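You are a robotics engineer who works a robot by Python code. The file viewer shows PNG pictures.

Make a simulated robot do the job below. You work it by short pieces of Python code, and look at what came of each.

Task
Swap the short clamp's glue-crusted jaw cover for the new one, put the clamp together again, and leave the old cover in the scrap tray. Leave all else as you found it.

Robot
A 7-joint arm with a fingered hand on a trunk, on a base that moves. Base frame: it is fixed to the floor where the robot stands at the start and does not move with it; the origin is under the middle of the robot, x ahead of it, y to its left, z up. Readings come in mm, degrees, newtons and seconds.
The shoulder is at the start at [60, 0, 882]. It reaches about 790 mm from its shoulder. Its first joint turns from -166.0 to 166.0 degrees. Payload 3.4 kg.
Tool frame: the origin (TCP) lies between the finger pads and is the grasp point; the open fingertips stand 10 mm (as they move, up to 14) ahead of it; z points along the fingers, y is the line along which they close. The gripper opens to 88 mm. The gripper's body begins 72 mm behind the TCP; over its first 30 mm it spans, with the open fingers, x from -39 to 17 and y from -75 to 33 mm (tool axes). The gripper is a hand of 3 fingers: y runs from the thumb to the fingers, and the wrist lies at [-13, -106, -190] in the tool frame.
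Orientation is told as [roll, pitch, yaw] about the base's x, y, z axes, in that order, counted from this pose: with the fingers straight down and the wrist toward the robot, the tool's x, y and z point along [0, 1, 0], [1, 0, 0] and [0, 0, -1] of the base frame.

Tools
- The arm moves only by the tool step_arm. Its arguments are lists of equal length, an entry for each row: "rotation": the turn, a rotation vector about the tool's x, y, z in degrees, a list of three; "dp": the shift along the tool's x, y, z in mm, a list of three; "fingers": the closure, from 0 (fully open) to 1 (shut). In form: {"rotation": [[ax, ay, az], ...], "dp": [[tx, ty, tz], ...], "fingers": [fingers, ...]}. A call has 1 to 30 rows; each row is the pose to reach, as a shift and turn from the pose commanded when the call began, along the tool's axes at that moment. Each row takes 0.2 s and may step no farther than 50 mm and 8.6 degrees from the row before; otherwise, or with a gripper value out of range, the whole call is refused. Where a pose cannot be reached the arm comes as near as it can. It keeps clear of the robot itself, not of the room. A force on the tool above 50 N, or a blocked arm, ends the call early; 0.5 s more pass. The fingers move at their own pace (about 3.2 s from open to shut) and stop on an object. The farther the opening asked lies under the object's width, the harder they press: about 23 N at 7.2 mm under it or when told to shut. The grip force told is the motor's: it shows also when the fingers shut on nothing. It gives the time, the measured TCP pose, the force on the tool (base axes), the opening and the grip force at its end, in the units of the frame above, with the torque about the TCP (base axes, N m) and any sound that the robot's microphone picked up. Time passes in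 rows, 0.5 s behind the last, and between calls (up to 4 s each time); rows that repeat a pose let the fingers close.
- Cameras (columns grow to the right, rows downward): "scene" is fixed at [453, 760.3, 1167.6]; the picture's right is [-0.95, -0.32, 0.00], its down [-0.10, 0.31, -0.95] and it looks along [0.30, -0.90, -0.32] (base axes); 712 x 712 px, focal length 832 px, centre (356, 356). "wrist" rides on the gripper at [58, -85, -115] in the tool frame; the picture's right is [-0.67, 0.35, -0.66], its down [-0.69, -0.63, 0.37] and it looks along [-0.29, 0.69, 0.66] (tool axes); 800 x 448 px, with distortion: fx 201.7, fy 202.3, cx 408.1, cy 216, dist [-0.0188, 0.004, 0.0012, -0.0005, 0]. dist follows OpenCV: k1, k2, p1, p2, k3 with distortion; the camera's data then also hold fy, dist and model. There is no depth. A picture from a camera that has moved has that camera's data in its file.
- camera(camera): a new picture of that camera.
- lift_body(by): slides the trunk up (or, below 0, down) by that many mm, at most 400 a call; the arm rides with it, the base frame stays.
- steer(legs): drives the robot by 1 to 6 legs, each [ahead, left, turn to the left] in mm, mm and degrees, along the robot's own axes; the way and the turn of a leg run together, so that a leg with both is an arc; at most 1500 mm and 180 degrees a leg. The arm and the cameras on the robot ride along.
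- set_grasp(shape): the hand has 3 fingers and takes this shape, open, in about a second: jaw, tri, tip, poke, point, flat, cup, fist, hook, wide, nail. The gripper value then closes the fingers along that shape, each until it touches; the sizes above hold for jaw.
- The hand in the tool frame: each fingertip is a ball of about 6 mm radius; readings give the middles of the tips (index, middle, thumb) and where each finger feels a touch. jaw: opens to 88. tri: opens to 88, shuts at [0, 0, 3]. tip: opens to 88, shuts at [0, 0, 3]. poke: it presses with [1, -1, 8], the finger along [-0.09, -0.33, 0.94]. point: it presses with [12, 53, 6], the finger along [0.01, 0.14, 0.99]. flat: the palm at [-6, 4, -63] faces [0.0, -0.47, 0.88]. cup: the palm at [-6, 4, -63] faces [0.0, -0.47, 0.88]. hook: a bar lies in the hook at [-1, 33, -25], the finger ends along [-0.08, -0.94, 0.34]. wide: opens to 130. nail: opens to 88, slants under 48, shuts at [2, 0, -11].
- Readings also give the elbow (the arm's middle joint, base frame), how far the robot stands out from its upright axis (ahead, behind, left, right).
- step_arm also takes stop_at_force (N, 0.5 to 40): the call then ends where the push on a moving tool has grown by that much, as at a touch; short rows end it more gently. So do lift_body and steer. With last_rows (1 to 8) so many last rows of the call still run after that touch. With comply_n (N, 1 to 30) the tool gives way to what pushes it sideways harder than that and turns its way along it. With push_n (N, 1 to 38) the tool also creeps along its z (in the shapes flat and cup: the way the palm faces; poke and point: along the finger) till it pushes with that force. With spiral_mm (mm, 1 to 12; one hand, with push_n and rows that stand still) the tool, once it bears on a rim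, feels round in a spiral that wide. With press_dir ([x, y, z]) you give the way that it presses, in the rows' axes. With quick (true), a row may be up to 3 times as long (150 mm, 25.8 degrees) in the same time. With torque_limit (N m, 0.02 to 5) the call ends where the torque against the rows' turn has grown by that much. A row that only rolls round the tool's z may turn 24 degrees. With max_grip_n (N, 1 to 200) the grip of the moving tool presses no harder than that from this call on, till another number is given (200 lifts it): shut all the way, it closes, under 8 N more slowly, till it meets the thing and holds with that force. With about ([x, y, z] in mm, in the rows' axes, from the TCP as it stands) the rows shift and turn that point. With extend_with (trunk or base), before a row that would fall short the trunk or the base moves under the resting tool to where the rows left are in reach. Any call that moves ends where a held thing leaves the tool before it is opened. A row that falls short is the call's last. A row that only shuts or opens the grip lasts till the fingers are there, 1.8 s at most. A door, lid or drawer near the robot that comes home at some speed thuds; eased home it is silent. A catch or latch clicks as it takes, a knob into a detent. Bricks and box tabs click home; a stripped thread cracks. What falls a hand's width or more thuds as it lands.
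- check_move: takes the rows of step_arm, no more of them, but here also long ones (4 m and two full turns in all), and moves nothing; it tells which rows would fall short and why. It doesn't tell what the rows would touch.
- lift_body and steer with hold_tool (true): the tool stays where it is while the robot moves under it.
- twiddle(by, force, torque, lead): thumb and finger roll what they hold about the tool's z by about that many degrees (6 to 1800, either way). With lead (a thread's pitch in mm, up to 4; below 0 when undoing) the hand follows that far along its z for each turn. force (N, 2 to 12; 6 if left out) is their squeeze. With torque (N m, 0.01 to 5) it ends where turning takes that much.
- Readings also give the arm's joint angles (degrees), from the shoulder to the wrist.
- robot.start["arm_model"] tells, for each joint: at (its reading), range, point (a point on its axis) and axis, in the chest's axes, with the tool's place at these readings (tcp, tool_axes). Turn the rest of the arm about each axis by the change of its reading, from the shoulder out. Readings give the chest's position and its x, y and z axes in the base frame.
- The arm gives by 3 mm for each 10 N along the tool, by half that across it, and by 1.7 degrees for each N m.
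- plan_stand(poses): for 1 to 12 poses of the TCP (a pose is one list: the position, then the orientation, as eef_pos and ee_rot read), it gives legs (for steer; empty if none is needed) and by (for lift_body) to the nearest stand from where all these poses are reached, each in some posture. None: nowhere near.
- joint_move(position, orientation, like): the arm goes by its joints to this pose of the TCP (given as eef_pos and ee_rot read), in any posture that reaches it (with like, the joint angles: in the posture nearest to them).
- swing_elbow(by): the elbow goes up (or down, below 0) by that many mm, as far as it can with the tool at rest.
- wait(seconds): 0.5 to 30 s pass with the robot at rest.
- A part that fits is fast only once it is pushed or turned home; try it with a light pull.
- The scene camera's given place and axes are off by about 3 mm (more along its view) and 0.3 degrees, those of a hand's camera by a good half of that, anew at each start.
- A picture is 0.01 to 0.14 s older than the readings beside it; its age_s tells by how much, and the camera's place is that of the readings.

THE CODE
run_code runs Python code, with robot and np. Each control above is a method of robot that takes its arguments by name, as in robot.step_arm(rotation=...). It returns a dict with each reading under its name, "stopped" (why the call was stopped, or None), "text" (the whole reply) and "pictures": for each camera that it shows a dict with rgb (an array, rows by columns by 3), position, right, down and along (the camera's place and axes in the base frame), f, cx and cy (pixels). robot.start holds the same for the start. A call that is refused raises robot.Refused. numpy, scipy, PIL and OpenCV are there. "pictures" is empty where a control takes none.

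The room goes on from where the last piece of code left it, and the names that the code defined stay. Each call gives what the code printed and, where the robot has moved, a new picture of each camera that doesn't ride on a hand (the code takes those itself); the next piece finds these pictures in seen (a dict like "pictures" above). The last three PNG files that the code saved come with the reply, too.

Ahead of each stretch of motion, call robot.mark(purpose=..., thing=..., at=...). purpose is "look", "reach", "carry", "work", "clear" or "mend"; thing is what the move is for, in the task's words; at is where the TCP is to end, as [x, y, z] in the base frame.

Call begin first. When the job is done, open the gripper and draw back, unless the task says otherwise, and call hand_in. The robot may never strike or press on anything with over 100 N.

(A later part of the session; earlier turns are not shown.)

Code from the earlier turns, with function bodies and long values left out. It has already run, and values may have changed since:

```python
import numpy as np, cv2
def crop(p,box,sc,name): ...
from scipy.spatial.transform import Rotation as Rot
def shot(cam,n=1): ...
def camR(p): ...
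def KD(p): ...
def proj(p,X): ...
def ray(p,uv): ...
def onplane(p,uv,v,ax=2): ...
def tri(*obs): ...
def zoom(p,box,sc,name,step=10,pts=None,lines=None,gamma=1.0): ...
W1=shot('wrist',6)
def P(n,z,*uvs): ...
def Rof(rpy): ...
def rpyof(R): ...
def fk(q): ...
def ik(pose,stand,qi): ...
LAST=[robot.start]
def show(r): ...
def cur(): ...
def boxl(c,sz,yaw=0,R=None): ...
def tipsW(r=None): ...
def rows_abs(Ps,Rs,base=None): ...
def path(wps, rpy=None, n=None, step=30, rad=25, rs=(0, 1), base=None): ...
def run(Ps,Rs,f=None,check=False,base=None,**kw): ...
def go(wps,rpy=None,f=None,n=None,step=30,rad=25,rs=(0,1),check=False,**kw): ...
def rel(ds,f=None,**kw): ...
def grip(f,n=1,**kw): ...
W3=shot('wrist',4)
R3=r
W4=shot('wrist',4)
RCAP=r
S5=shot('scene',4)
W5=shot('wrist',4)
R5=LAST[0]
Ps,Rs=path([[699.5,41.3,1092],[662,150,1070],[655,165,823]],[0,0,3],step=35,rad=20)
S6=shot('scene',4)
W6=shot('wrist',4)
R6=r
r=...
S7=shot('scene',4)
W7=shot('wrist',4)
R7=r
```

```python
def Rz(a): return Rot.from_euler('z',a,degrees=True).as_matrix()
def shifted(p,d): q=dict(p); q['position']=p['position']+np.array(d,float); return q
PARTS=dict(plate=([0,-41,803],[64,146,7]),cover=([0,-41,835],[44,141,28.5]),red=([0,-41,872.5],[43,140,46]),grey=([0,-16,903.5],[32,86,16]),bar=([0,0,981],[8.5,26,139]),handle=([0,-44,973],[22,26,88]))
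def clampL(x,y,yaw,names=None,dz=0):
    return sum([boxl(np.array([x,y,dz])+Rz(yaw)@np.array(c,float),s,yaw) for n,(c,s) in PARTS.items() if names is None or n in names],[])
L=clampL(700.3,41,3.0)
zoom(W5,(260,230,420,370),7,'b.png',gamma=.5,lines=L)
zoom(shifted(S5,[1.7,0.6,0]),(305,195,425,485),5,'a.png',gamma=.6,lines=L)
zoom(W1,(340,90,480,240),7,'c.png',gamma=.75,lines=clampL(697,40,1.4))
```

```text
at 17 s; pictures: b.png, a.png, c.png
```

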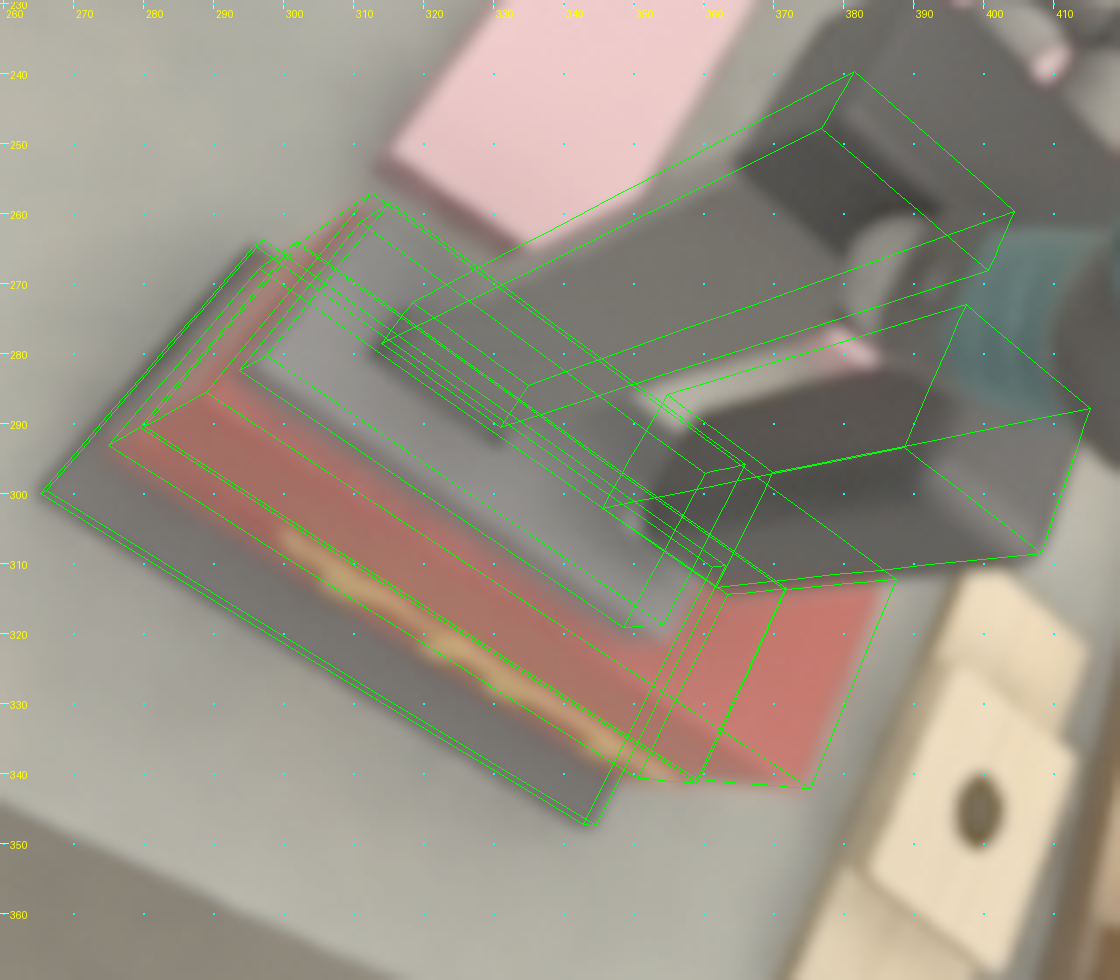

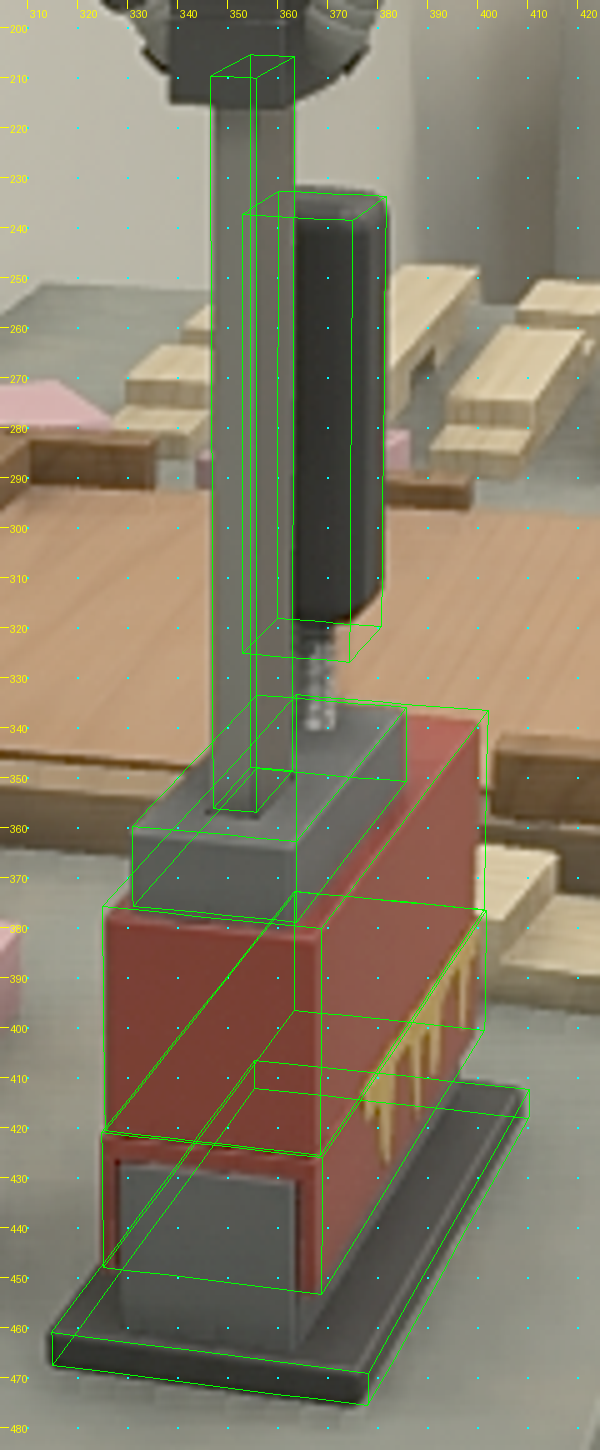

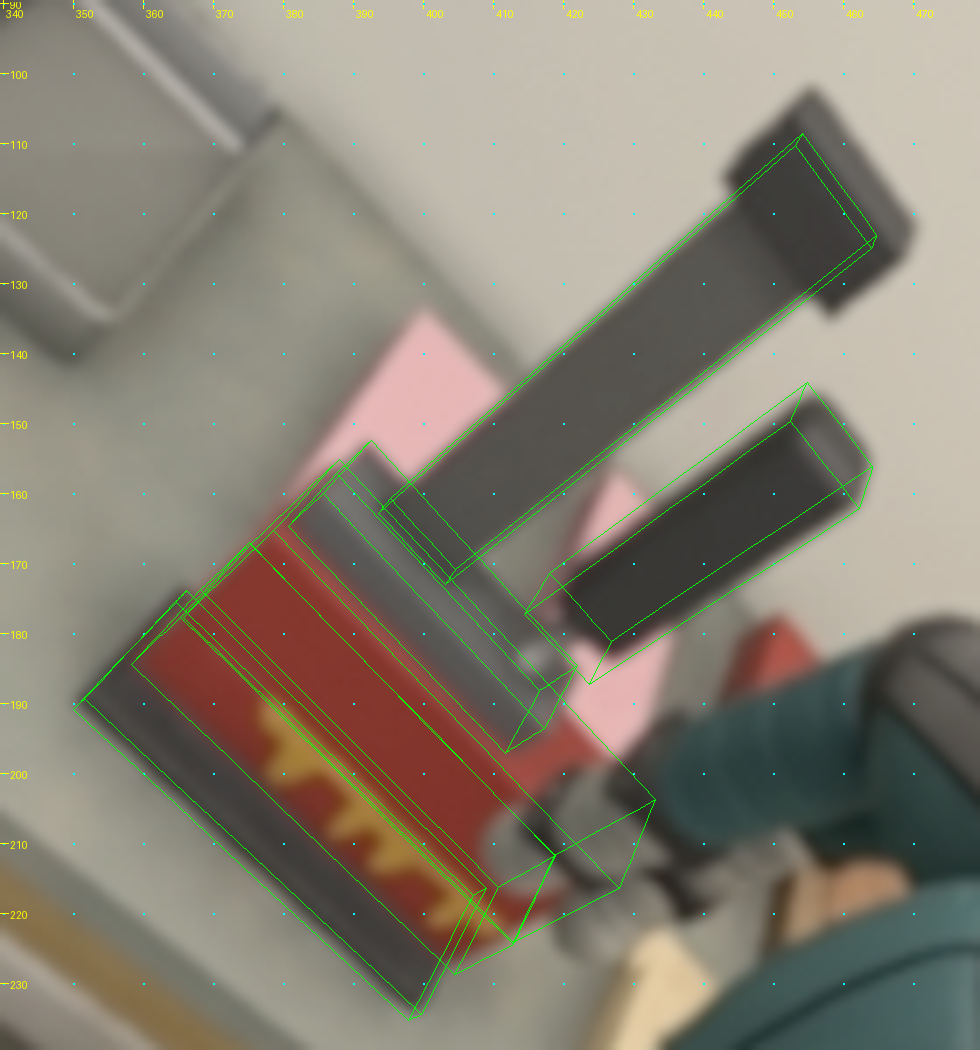

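```python
robot.mark(purpose='reach',thing="short clamp's sliding jaw",at=[702.5,-4,1000])
Ps,Rs=path([[654.2,163.2,870],[692,115,1072],[702.5,-4,1072],[702.5,-4,1000]],[0,0,3],step=35,rad=40)
fs=[0.58,0.58]+[0.5]*(len(Ps)-2)
r=run(Ps,Rs,fs)
S8=shot('scene',4);W8=shot('wrist',4); R8=r
PARTS['handle']=([0,-45,976],[24,24,84]);PARTS['bar']=([0,0,980],[8,24,138])
zoom(S8,(305,180,425,300),8,'c.png',gamma=.75,pts=tipsW())
zoom(W8,(300,160,460,320),6,'a.png',gamma=.55,pts=tipsW(),lines=clampL(700.3,41,3,['bar','handle']))
```

```text
{'stopped': None, 'clock': 20.5, 'eef_pos': [700.9, -2.9, 1001.5], 'ee_rot': [0.0, -0.3, 3.0], 'force': [-0.9, 0.5, 0.1], 'ft_torque': [-0.03, 0.01, 0.05], 'grip_width': 43.3, 'gripper_force': 0.1, 'fingertips': [[4.5, 27.7, 4.2], [-9.2, 27.4, 3.1], [0.0, -28.3, 1.9]], 'joint angles': [3.4, -12.1, -6.1, 116.2, 9.9, 39.8, -18.1]}
   > joints allow a turn about the tool's z of: [140.0, -120.0]
at 20 s; pictures: scene, c.png, a.png
```

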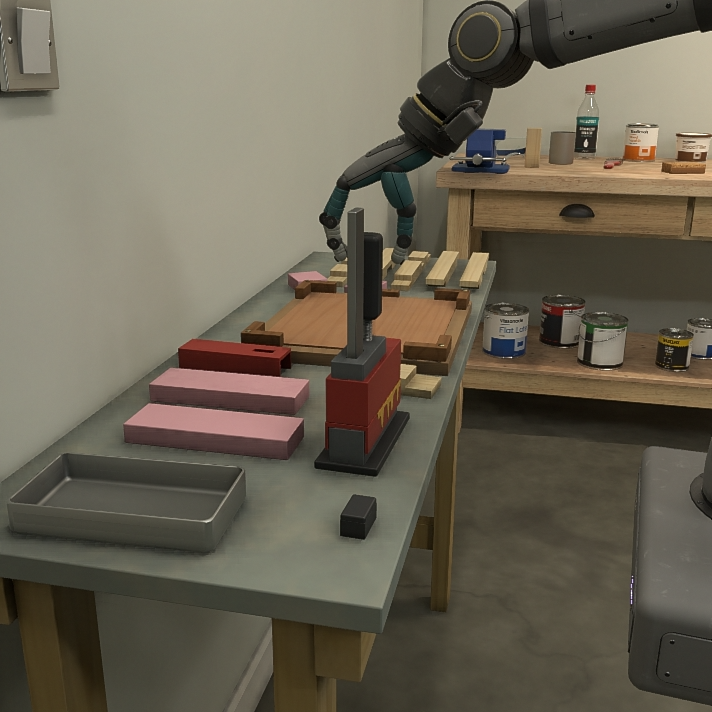

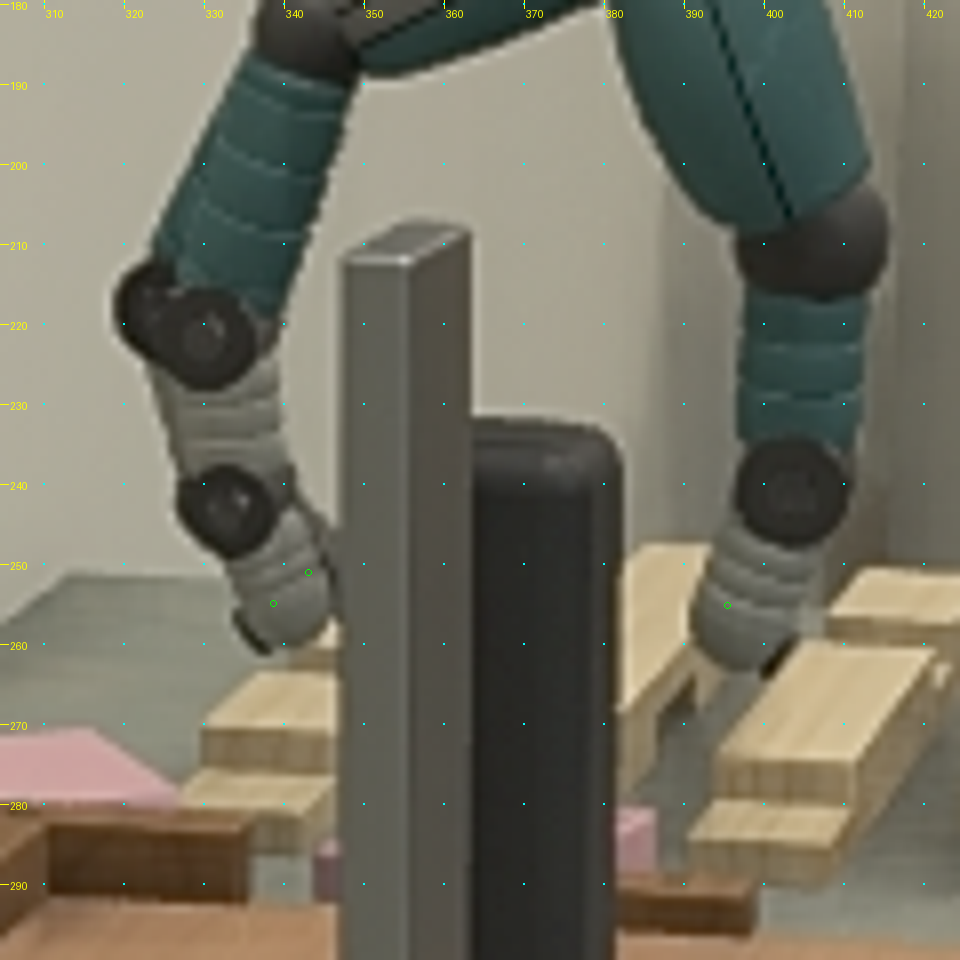

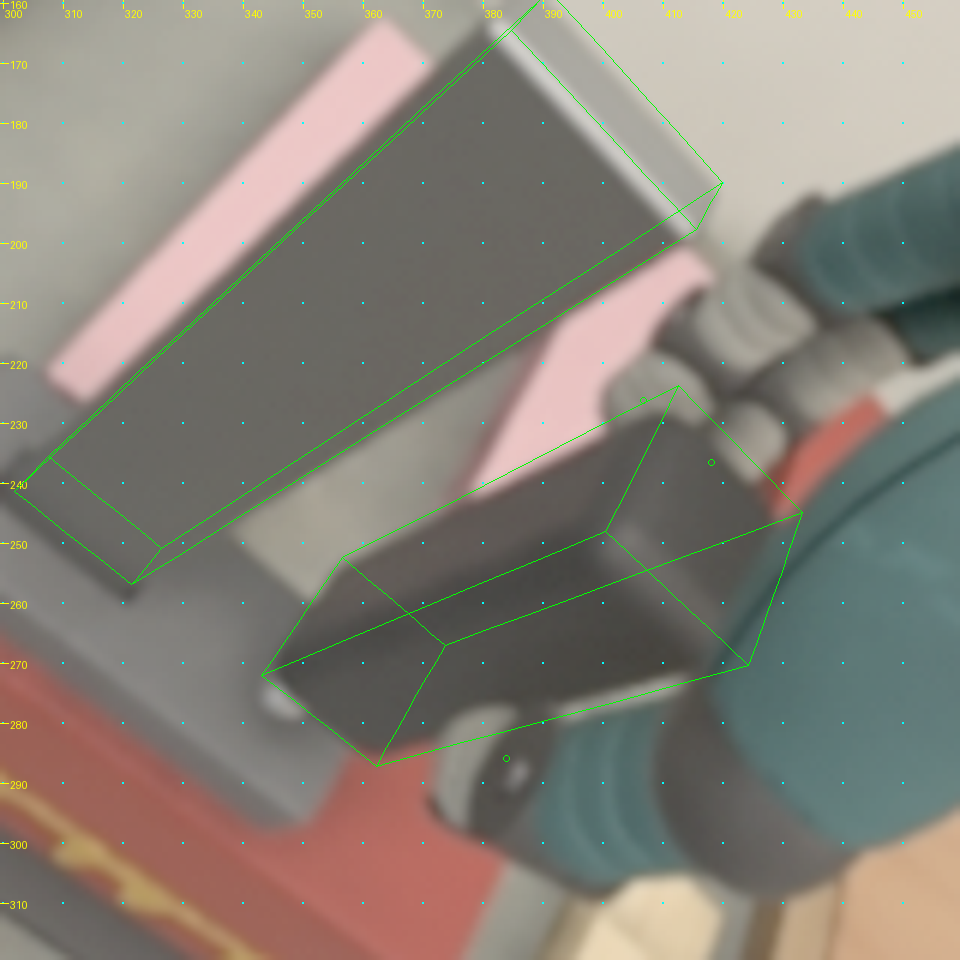

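```python
np.set_printoptions(suppress=True,precision=2,linewidth=150)
for w,r in [(W1,robot.start),(W3,R3),(W4,RCAP),(W5,R5),(W6,R6),(W7,R7),(W8,R8)]:
    R=Rof(r['ee_rot']); print(w['position'],R.T@(w['position']-r['eef_pos']),Rot.from_matrix(R.T@camR(w).T).as_rotvec(degrees=True))
x=robot.camera(camera='wrist'); print(x['text'], x.keys(), x['pictures']['wrist']['position'])
```

```text
[ 378.1   73.8 1141.8] [  57.1   -86.   -114.85] [-41.4   46.76 130.81]
[ 612.4   96.8 1163.9] [  56.89  -84.51 -115.64] [-41.44  46.79 130.75]
[ 612.4   93.9 1165.2] [  57.29  -87.13 -115.45] [-41.66  46.99 130.82]
[ 611.4   95.  1175.4] [  56.75  -86.36 -114.91] [-41.61  46.85 130.97]
[566.2 219.1 938.6] [  57.76  -85.85 -114.26] [-41.63  46.91 130.77]
[564.9 219.2 929.2] [  60.74  -86.85 -116.  ] [-41.95  46.83 130.8 ]
[ 610.9   52.  1115.3] [  59.53  -86.41 -114.25] [-41.67  46.75 130.91]
taken dict_keys(['stopped', 'text', 'taken', 'pictures']) [ 610.9   52.  1115.3]
at 20 s; pictures: none, as the robot has not moved
```

```python
CP=np.array([58,-86,-115.]); CR=Rot.from_rotvec([-41.62,46.85,130.83],degrees=True).as_matrix()
def toolcam(w,p=np.zeros(3),R=np.eye(3)):
    q=dict(w); q['position']=np.array(p,float)+R@CP; M=R@CR; q['right'],q['down'],q['along']=M[:,0],M[:,1],M[:,2]; return q
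def wcam(w,r): return toolcam(w,r['eef_pos'],Rof(r['ee_rot']))
r=rel([[2,-2.2,-1]]*2,[0.6,1.0],max_grip_n=20)
S9=shot('scene',4);W9=shot('wrist',4); R9=r
zoom(S9,(305,180,425,300),8,'c.png',gamma=.75,pts=tipsW())
zoom(wcam(W9,r),(300,160,460,320),6,'a.png',gamma=.55,pts=tipsW())
```

```text
{'stopped': None, 'clock': 22.5, 'eef_pos': [704.2, -4.4, 999.4], 'ee_rot': [0.0, -0.2, 3.0], 'force': [0.6, 0.0, -1.0], 'ft_torque': [-0.01, -0.01, -0.02], 'grip_width': 19.7, 'gripper_force': 20.2, 'fingertips': [[4.7, 14.5, 3.0], [-9.0, 15.2, 3.2], [0.2, -17.3, 2.0]], 'joint angles': [3.3, -11.3, -6.4, 115.6, 10.3, 39.6, -18.7]}
   > touch: [[5.1, 11.1, 2.6], [-9.2, 11.1, 3.3], [-0.3, -14.9, 2.3]]
   > joints allow a turn about the tool's z of: [140.0, -120.0]
at 23 s; pictures: scene, c.png, a.png
```

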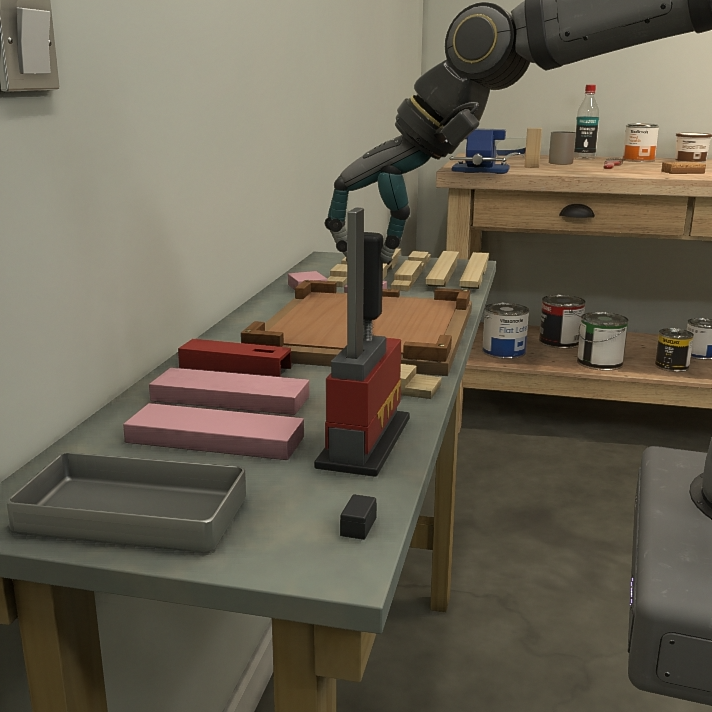

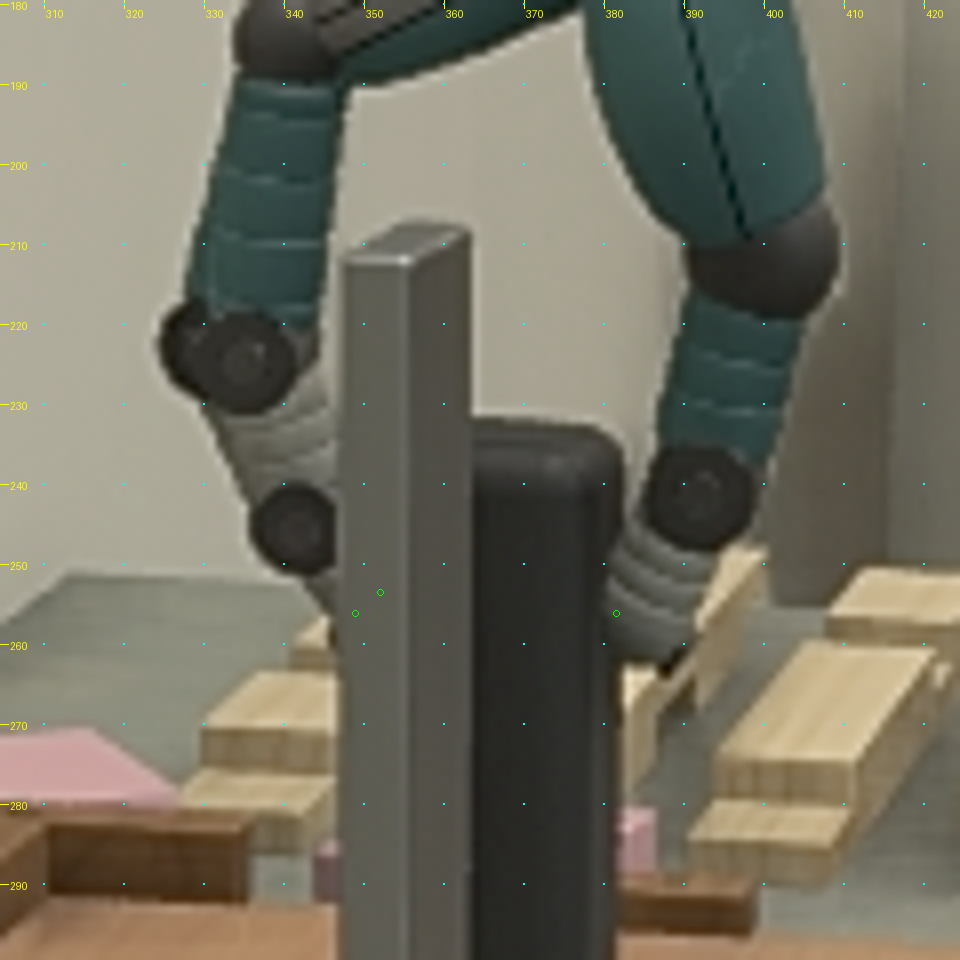

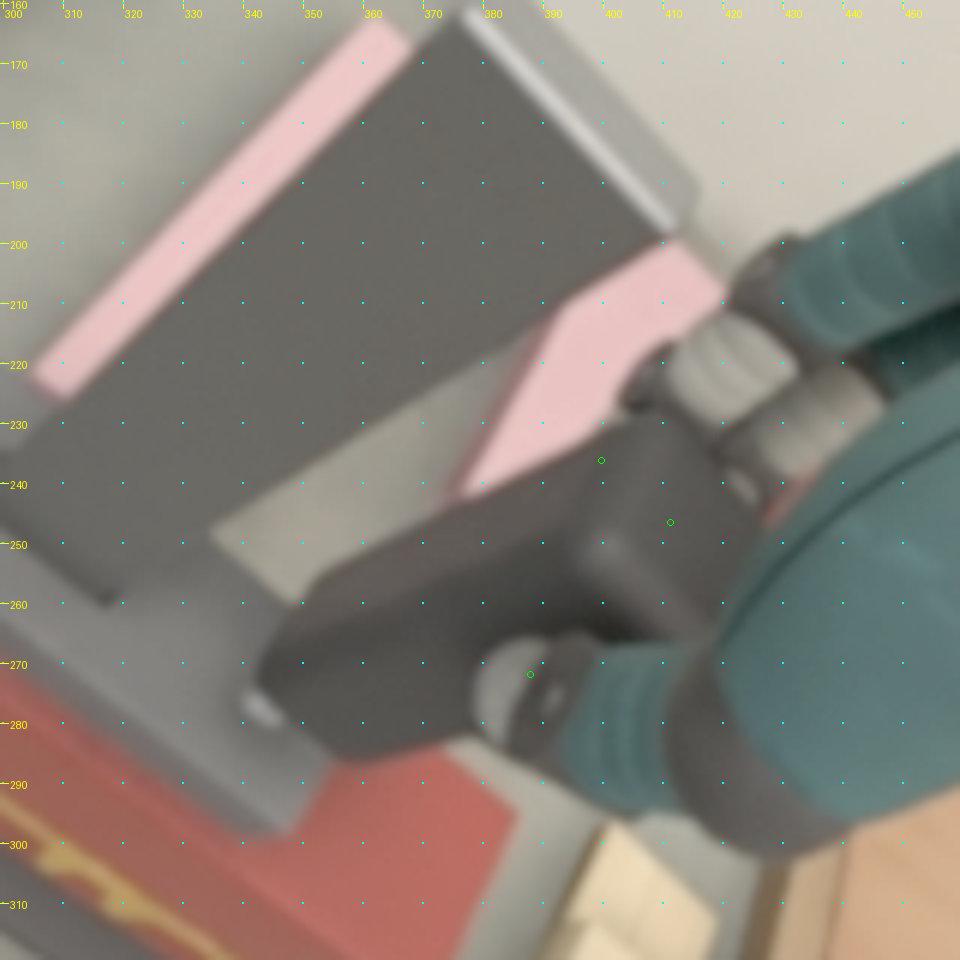

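```python
robot.mark(purpose='work',thing="short clamp's sliding jaw",at=[703,-4.5,1215])
r=rel([[0,0,z] for z in (4,10,20,30,40)],stop_at_force=9)
S10=shot('scene',4);W10=shot('wrist',4); R10=r
zoom(S10,(290,150,440,490),3.5,'c.png',gamma=.75,step=20)
```

```text
{'stopped': None, 'clock': 24.8, 'eef_pos': [704.5, -4.6, 1039.0], 'ee_rot': [0.0, -0.2, 3.0], 'force': [0.0, 0.3, -6.1], 'ft_torque': [-0.02, 0.0, 0.0], 'grip_width': 19.3, 'gripper_force': 19.6, 'fingertips': [[4.7, 14.5, 3.0], [-9.0, 15.2, 3.2], [-0.3, -19.1, 1.8]], 'joint angles': [3.7, -12.1, -6.0, 109.1, 8.8, 46.8, -16.7]}
   > touch: [[4.8, 10.5, 2.4], [-9.1, 11.1, 3.1], [-0.1, -14.9, 1.5]]
   > joints allow a turn about the tool's z of: [130.0, -110.0]
at 25 s; pictures: scene, c.png
```

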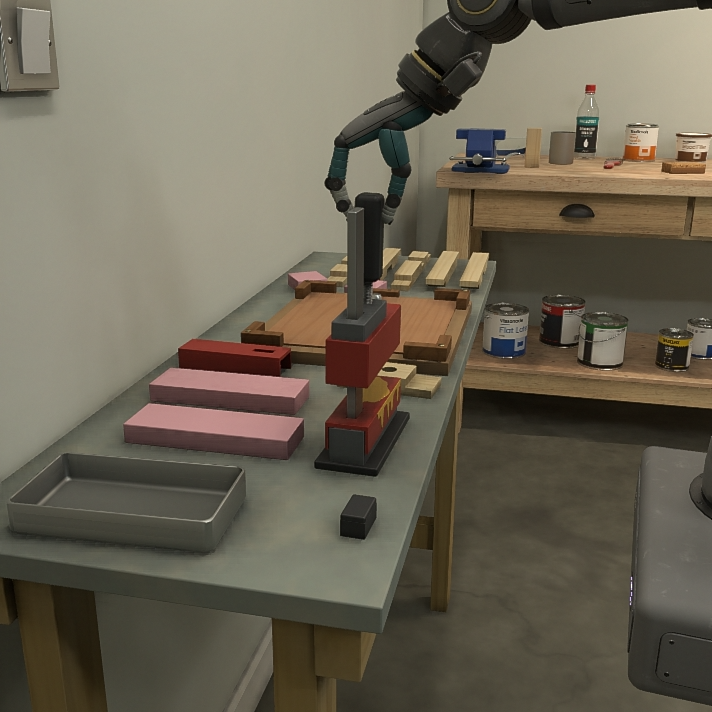

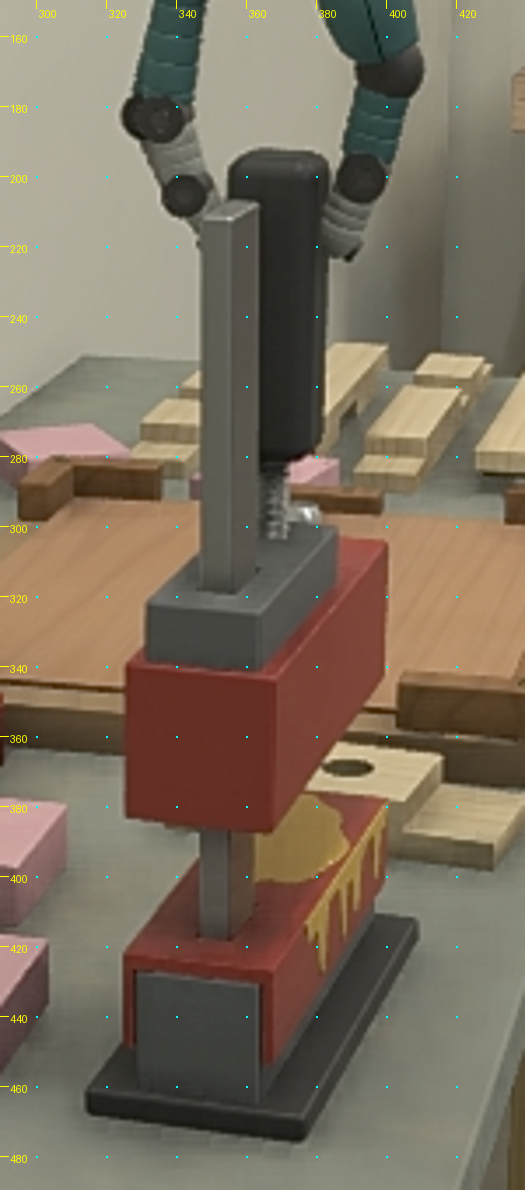

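```python
r=rel([[0,0,z] for z in np.linspace(0,170,11)[1:]],stop_at_force=4.5)
S11=shot('scene',4);W11=shot('wrist',4); R11=r
zoom(S11,(300,0,430,260),4.5,'c.png',gamma=.75,step=20)
zoom(W11,(240,170,420,330),6,'a.png',gamma=.55)
zoom(W10,(240,170,420,330),6,'b.png',gamma=.55)
```

```text
{'stopped': None, 'clock': 32.2, 'eef_pos': [704.5, -4.1, 1210.4], 'ee_rot': [0.0, -0.2, 3.0], 'force': [0.8, -0.6, -6.6], 'ft_torque': [-0.02, -0.02, 0.0], 'grip_width': 18.2, 'gripper_force': 19.8, 'fingertips': [[6.1, 13.8, 4.0], [-9.0, 15.2, 3.2], [1.1, -17.7, 2.1]], 'joint angles': [4.2, -1.5, -6.1, 65.5, 7.9, 79.6, -12.0]}
   > touch: [[5.8, 10.7, 2.7], [-9.3, 10.8, 3.6], [1.3, -15.1, 2.2]]
   > joints allow a turn about the tool's z of: [80.0, -60.0]
at 32 s; pictures: scene, c.png, a.png, b.png
```

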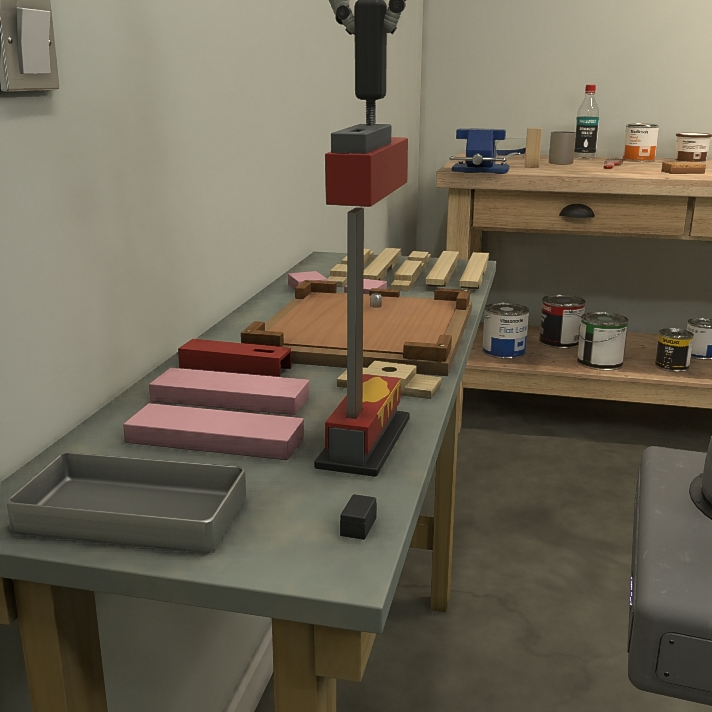

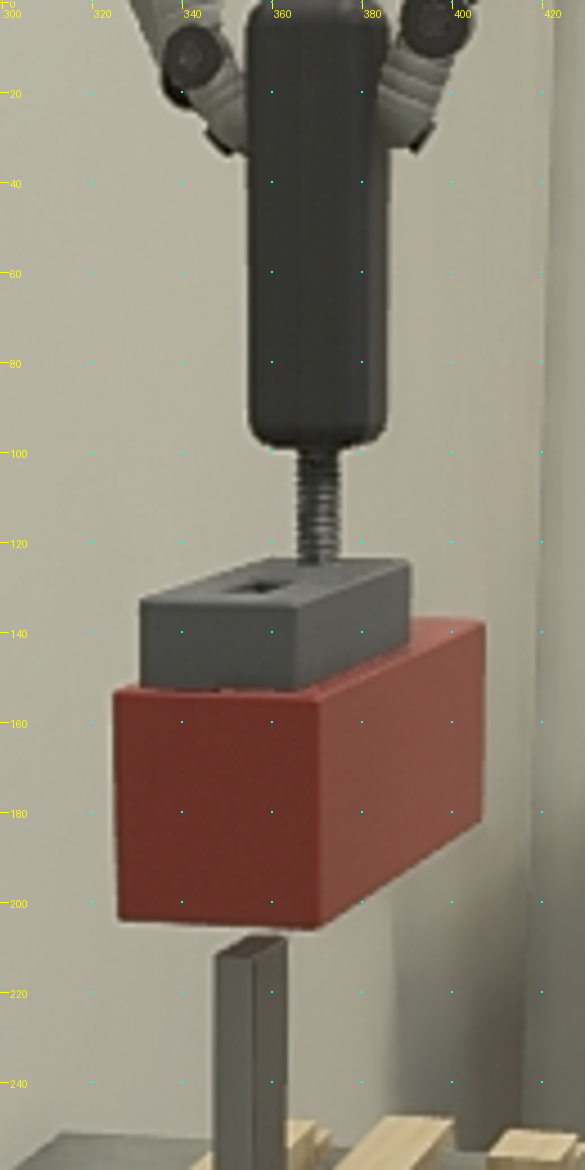

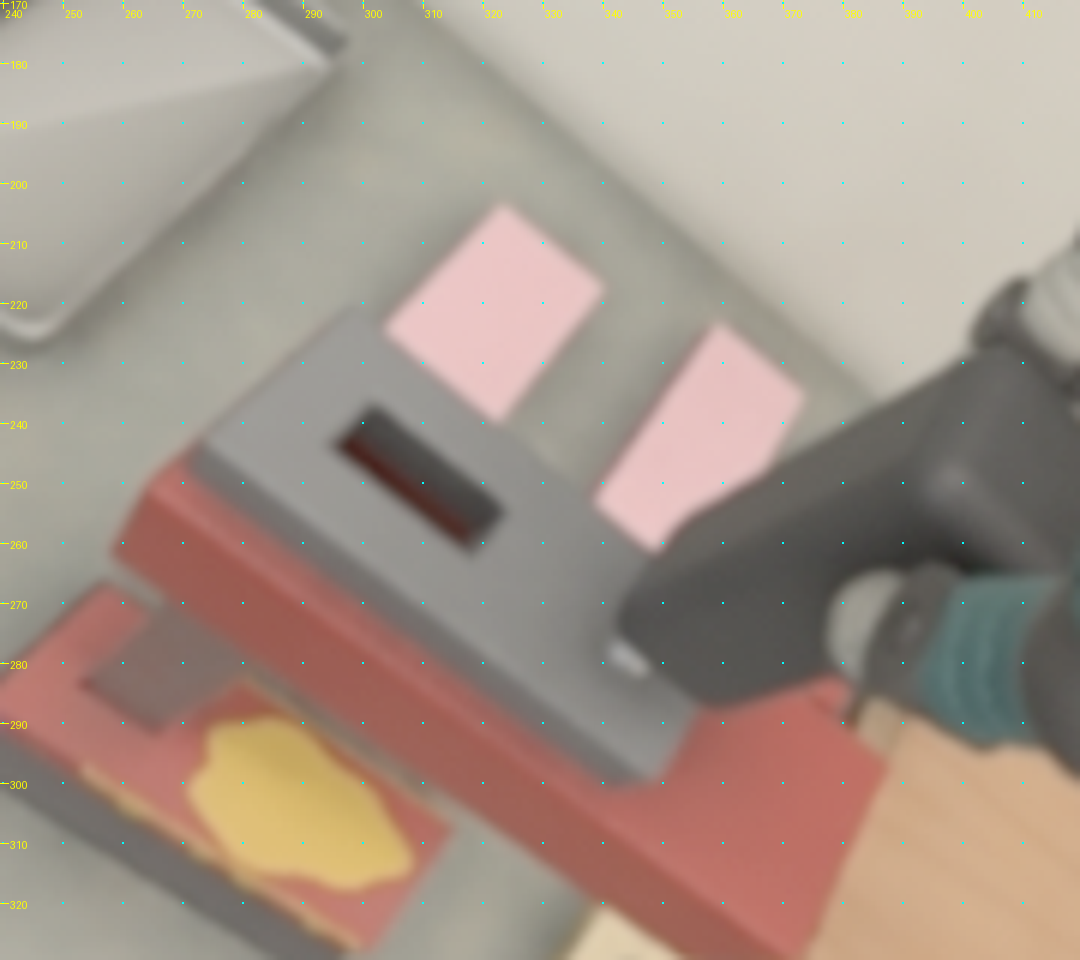

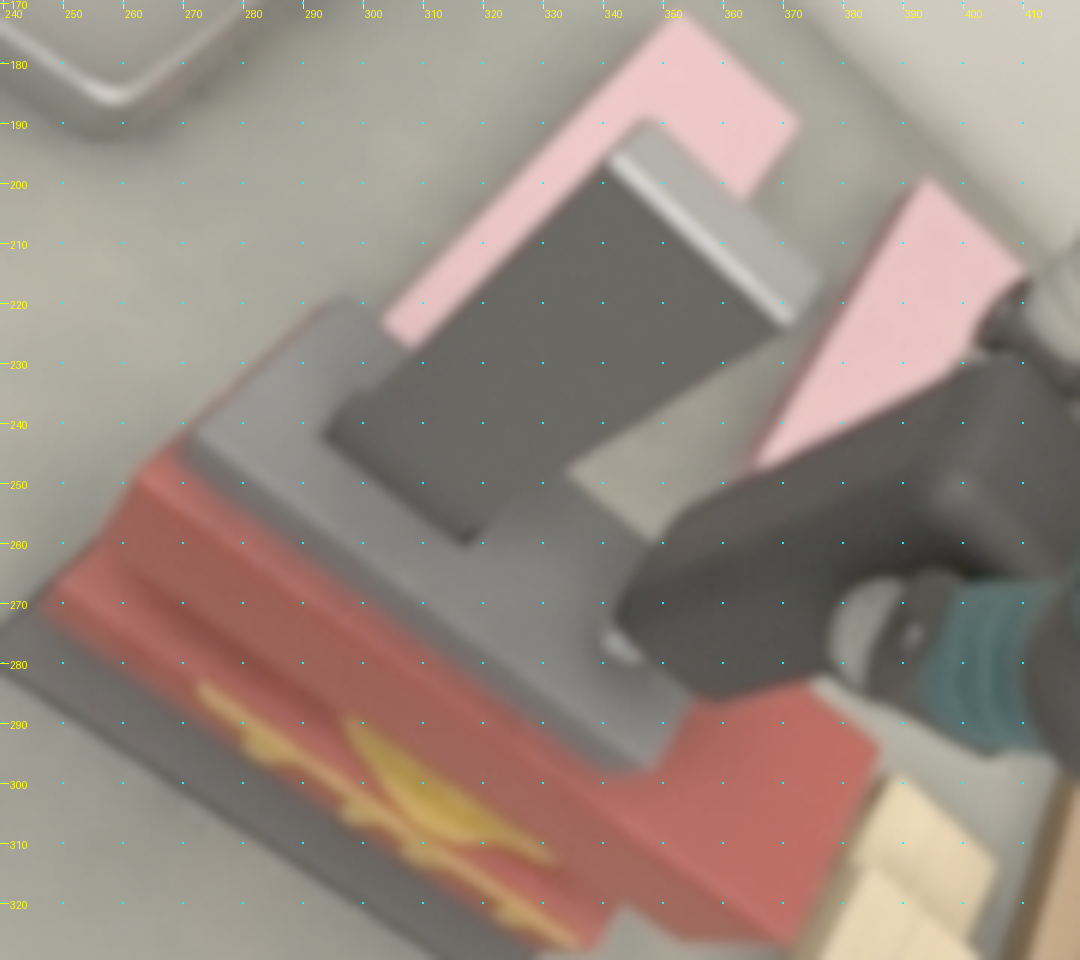

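```python
robot.mark(purpose='carry',thing="short clamp's sliding jaw",at=[709,168,951])
r=go([[705,15,1222],[709,168,1220],[709,168,962]],step=30,rad=35)
r=rel([[0,0,-z] for z in (4,7,9,11,13,15,17)],stop_at_force=5)
RJDOWN=r
S12=shot('scene',4);W12=shot('wrist',4); R12=r
zoom(S12,(220,260,400,590),3.5,'c.png',gamma=.75,step=20)
zoom(W12,(240,170,420,330),6,'a.png',gamma=.55)
```

```text
{'stopped': None, 'clock': 37.2, 'eef_pos': [706.3, 166.4, 960.1], 'ee_rot': [-0.1, -0.3, 3.0], 'force': [0.6, 0.4, -6.0], 'ft_torque': [-0.02, -0.03, 0.04], 'grip_width': 17.7, 'gripper_force': 19.3, 'fingertips': [[6.1, 13.8, 4.0], [-9.0, 15.2, 3.2], [1.1, -17.7, 2.1]], 'joint angles': [-11.1, -4.8, 10.4, 116.5, -19.0, 34.0, 31.5]}
   > touch: [[6.7, 10.8, 3.2], [-8.4, 11.2, 3.0], [1.2, -15.3, 2.7]]
   > joints allow a turn about the tool's z of: [120.0, -10.0]
{'stopped': "stopped in row 7: the force on the tool changed by as much as was asked; the commanded pose now lies on the row's line, as far along as the tool got", 'clock': 39.1, 'eef_pos': [708.9, 167.3, 950.4], 'ee_rot': [0.0, -0.3, 3.0], 'force': [-0.7, 0.3, -3.6], 'ft_torque': [0.02, -0.02, 0.01], 'grip_width': 17.8, 'gripper_force': 19.7, 'fingertips': [[6.1, 13.8, 4.0], [-9.0, 15.2, 3.2], [1.1, -17.7, 2.1]], 'joint angles': [-11.0, -4.1, 10.6, 117.7, -20.2, 32.3, 32.8]}
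   > touch: [[6.1, 10.4, 4.6], [-8.2, 11.0, 2.6], [1.0, -14.7, 1.7]]
   > joints allow a turn about the tool's z of: [130.0, -10.0]
   > stopped in row 7: the force on the tool changed by as much as was asked; the commanded pose now lies on the row's line, as far along as the tool got
at 39 s; pictures: scene, c.png, a.png
```

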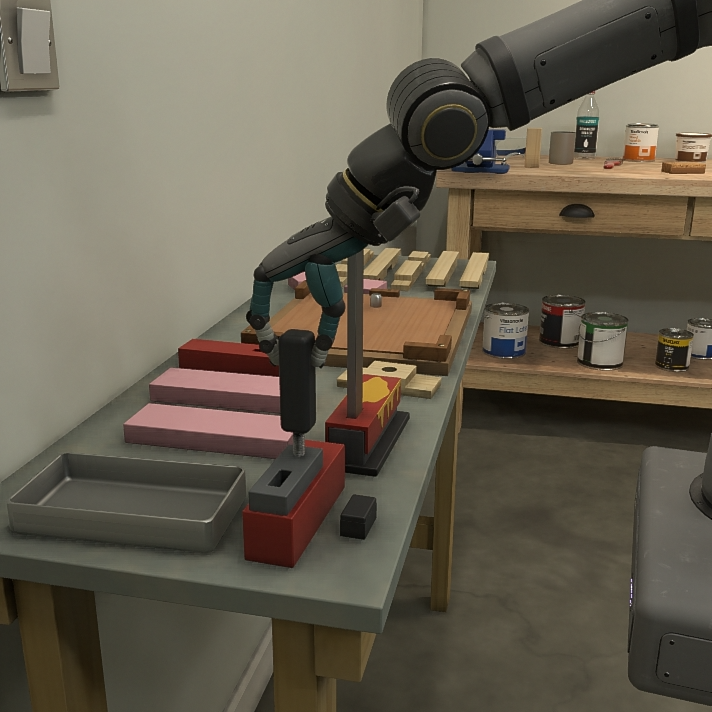

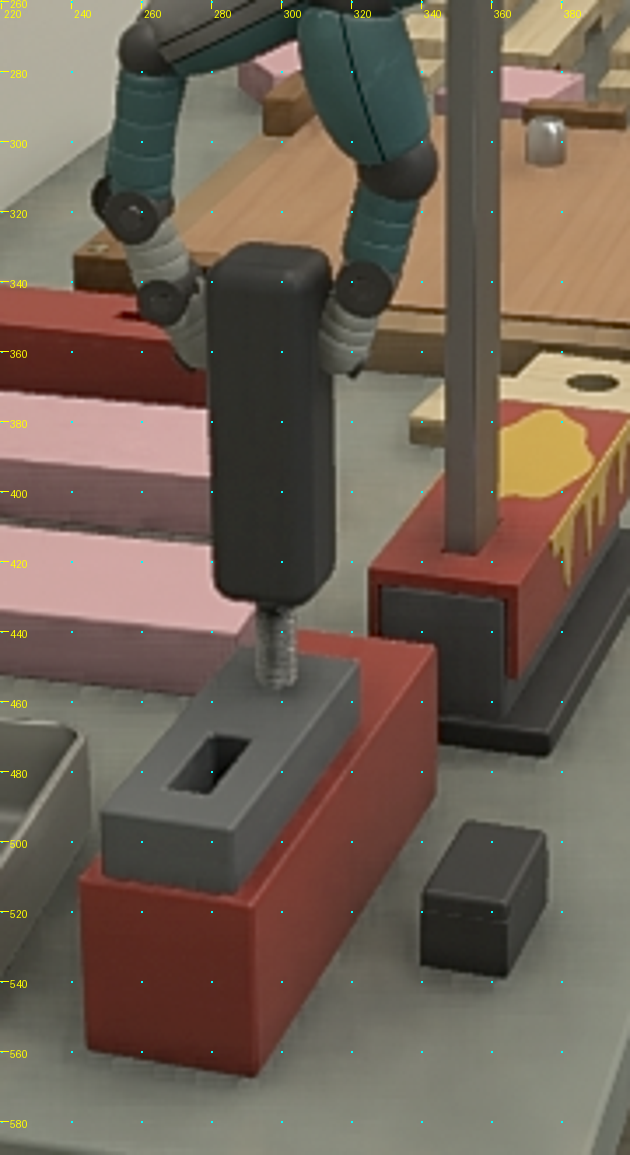

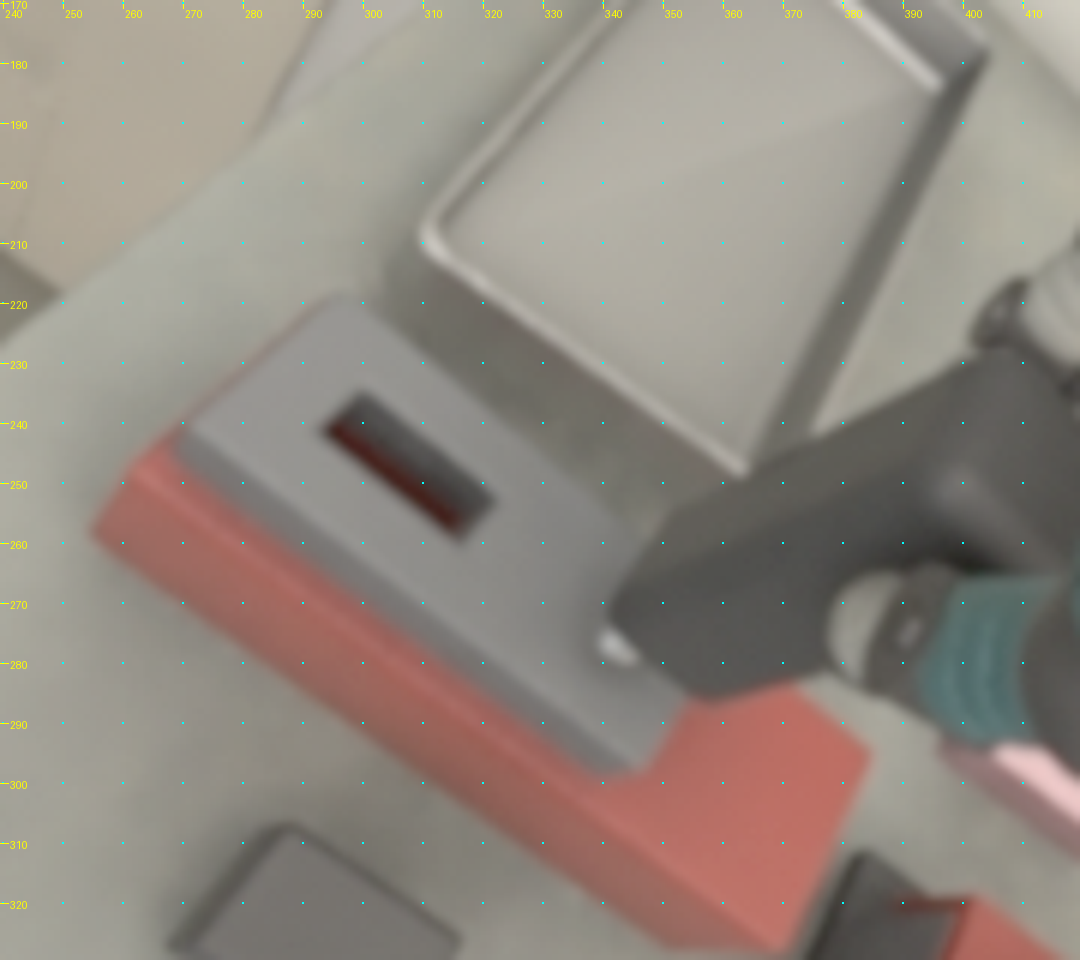

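```python
run([[709,168,1060],[704,-10,1060],[703.5,-5,840],[703.5,-5,1085],[843,211,1040],[843,211,820]],[Rof(a) for a in [(0,0,3),(18,0,3),(18,0,3),(18,0,3),(18,0,-82),(18,0,-82)]],check=True)
w=wcam(W12,R12)
print([onplane(w,uv,830) for uv in [(308.5,209.5),(363.5,249.5),(405,178)]])
robot.mark(purpose='clear',thing="short clamp's sliding jaw",at=[709,168,1000])
r=grip(0.52,1)
S13=shot('scene',3);W13=shot('wrist',3); R13=r
robot.mark(purpose='reach',thing="glue-crusted jaw cover",at=[703.5,-5,840])
r=go([[708,166,1000],[706,105,1068],[704,-12,1068],[703.5,-5,840]],[18,0,3],f=0.3,step=35,rad=40,rs=(0.2,0.8))
S14=shot('scene',4);W14=shot('wrist',4); R14=r
zoom(S14,(300,300,450,490),6,'c.png',gamma=.75,step=20,pts=tipsW())
zoom(wcam(W14,r),(290,160,470,330),6,'a.png',gamma=.55,pts=tipsW(),lines=clampL(700.3,41,3,['cover']))
```

```text
would fall short: row 5 (row 5: the arm is stretched; short by 4.0 mm and 1.0 degrees; another posture of the arm reaches the last pose; with extend_with the robot looks for a place from which the rows are in reach)
fingertips at the last pose, as now bent (base frame): [[851.0, 197.0, 817.0], [837.0, 194.0, 814.0], [841.0, 228.0, 817.0]]
[array([750.86, 244.17, 830.  ]), array([763.61, 159.8 , 830.  ]), array([940.76, 179.73, 830.  ])]
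{'stopped': None, 'clock': 40.4, 'eef_pos': [708.8, 167.0, 950.1], 'ee_rot': [0.0, -0.3, 3.0], 'force': [0.1, -0.1, -0.4], 'ft_torque': [-0.01, 0.05, 0.0], 'grip_width': 41.2, 'gripper_force': 0.1, 'fingertips': [[4.5, 27.8, 4.5], [-8.4, 26.9, 3.6], [0.2, -27.5, 2.4]], 'joint angles': [-11.0, -4.1, 10.6, 117.7, -20.2, 32.2, 32.9]}
   > mean force: [0.02, 0.19, -0.62]
   > joints allow a turn about the tool's z of: [130.0, -10.0]
{'stopped': None, 'clock': 45.2, 'eef_pos': [702.8, -6.4, 841.4], 'ee_rot': [17.8, 0.4, 3.0], 'force': [0.7, -0.3, 0.6], 'ft_torque': [-0.02, 0.01, -0.02], 'grip_width': 63.4, 'gripper_force': 0.1, 'fingertips': [[5.0, 37.2, 4.2], [-8.7, 37.5, 4.2], [0.3, -37.2, 3.5]], 'joint angles': [-4.4, 10.0, -26.5, 128.3, 72.4, 33.7, -77.2]}
   > joints allow a turn about the tool's z of: [10.0, -190.0]
at 45 s; pictures: scene, c.png, a.png
```

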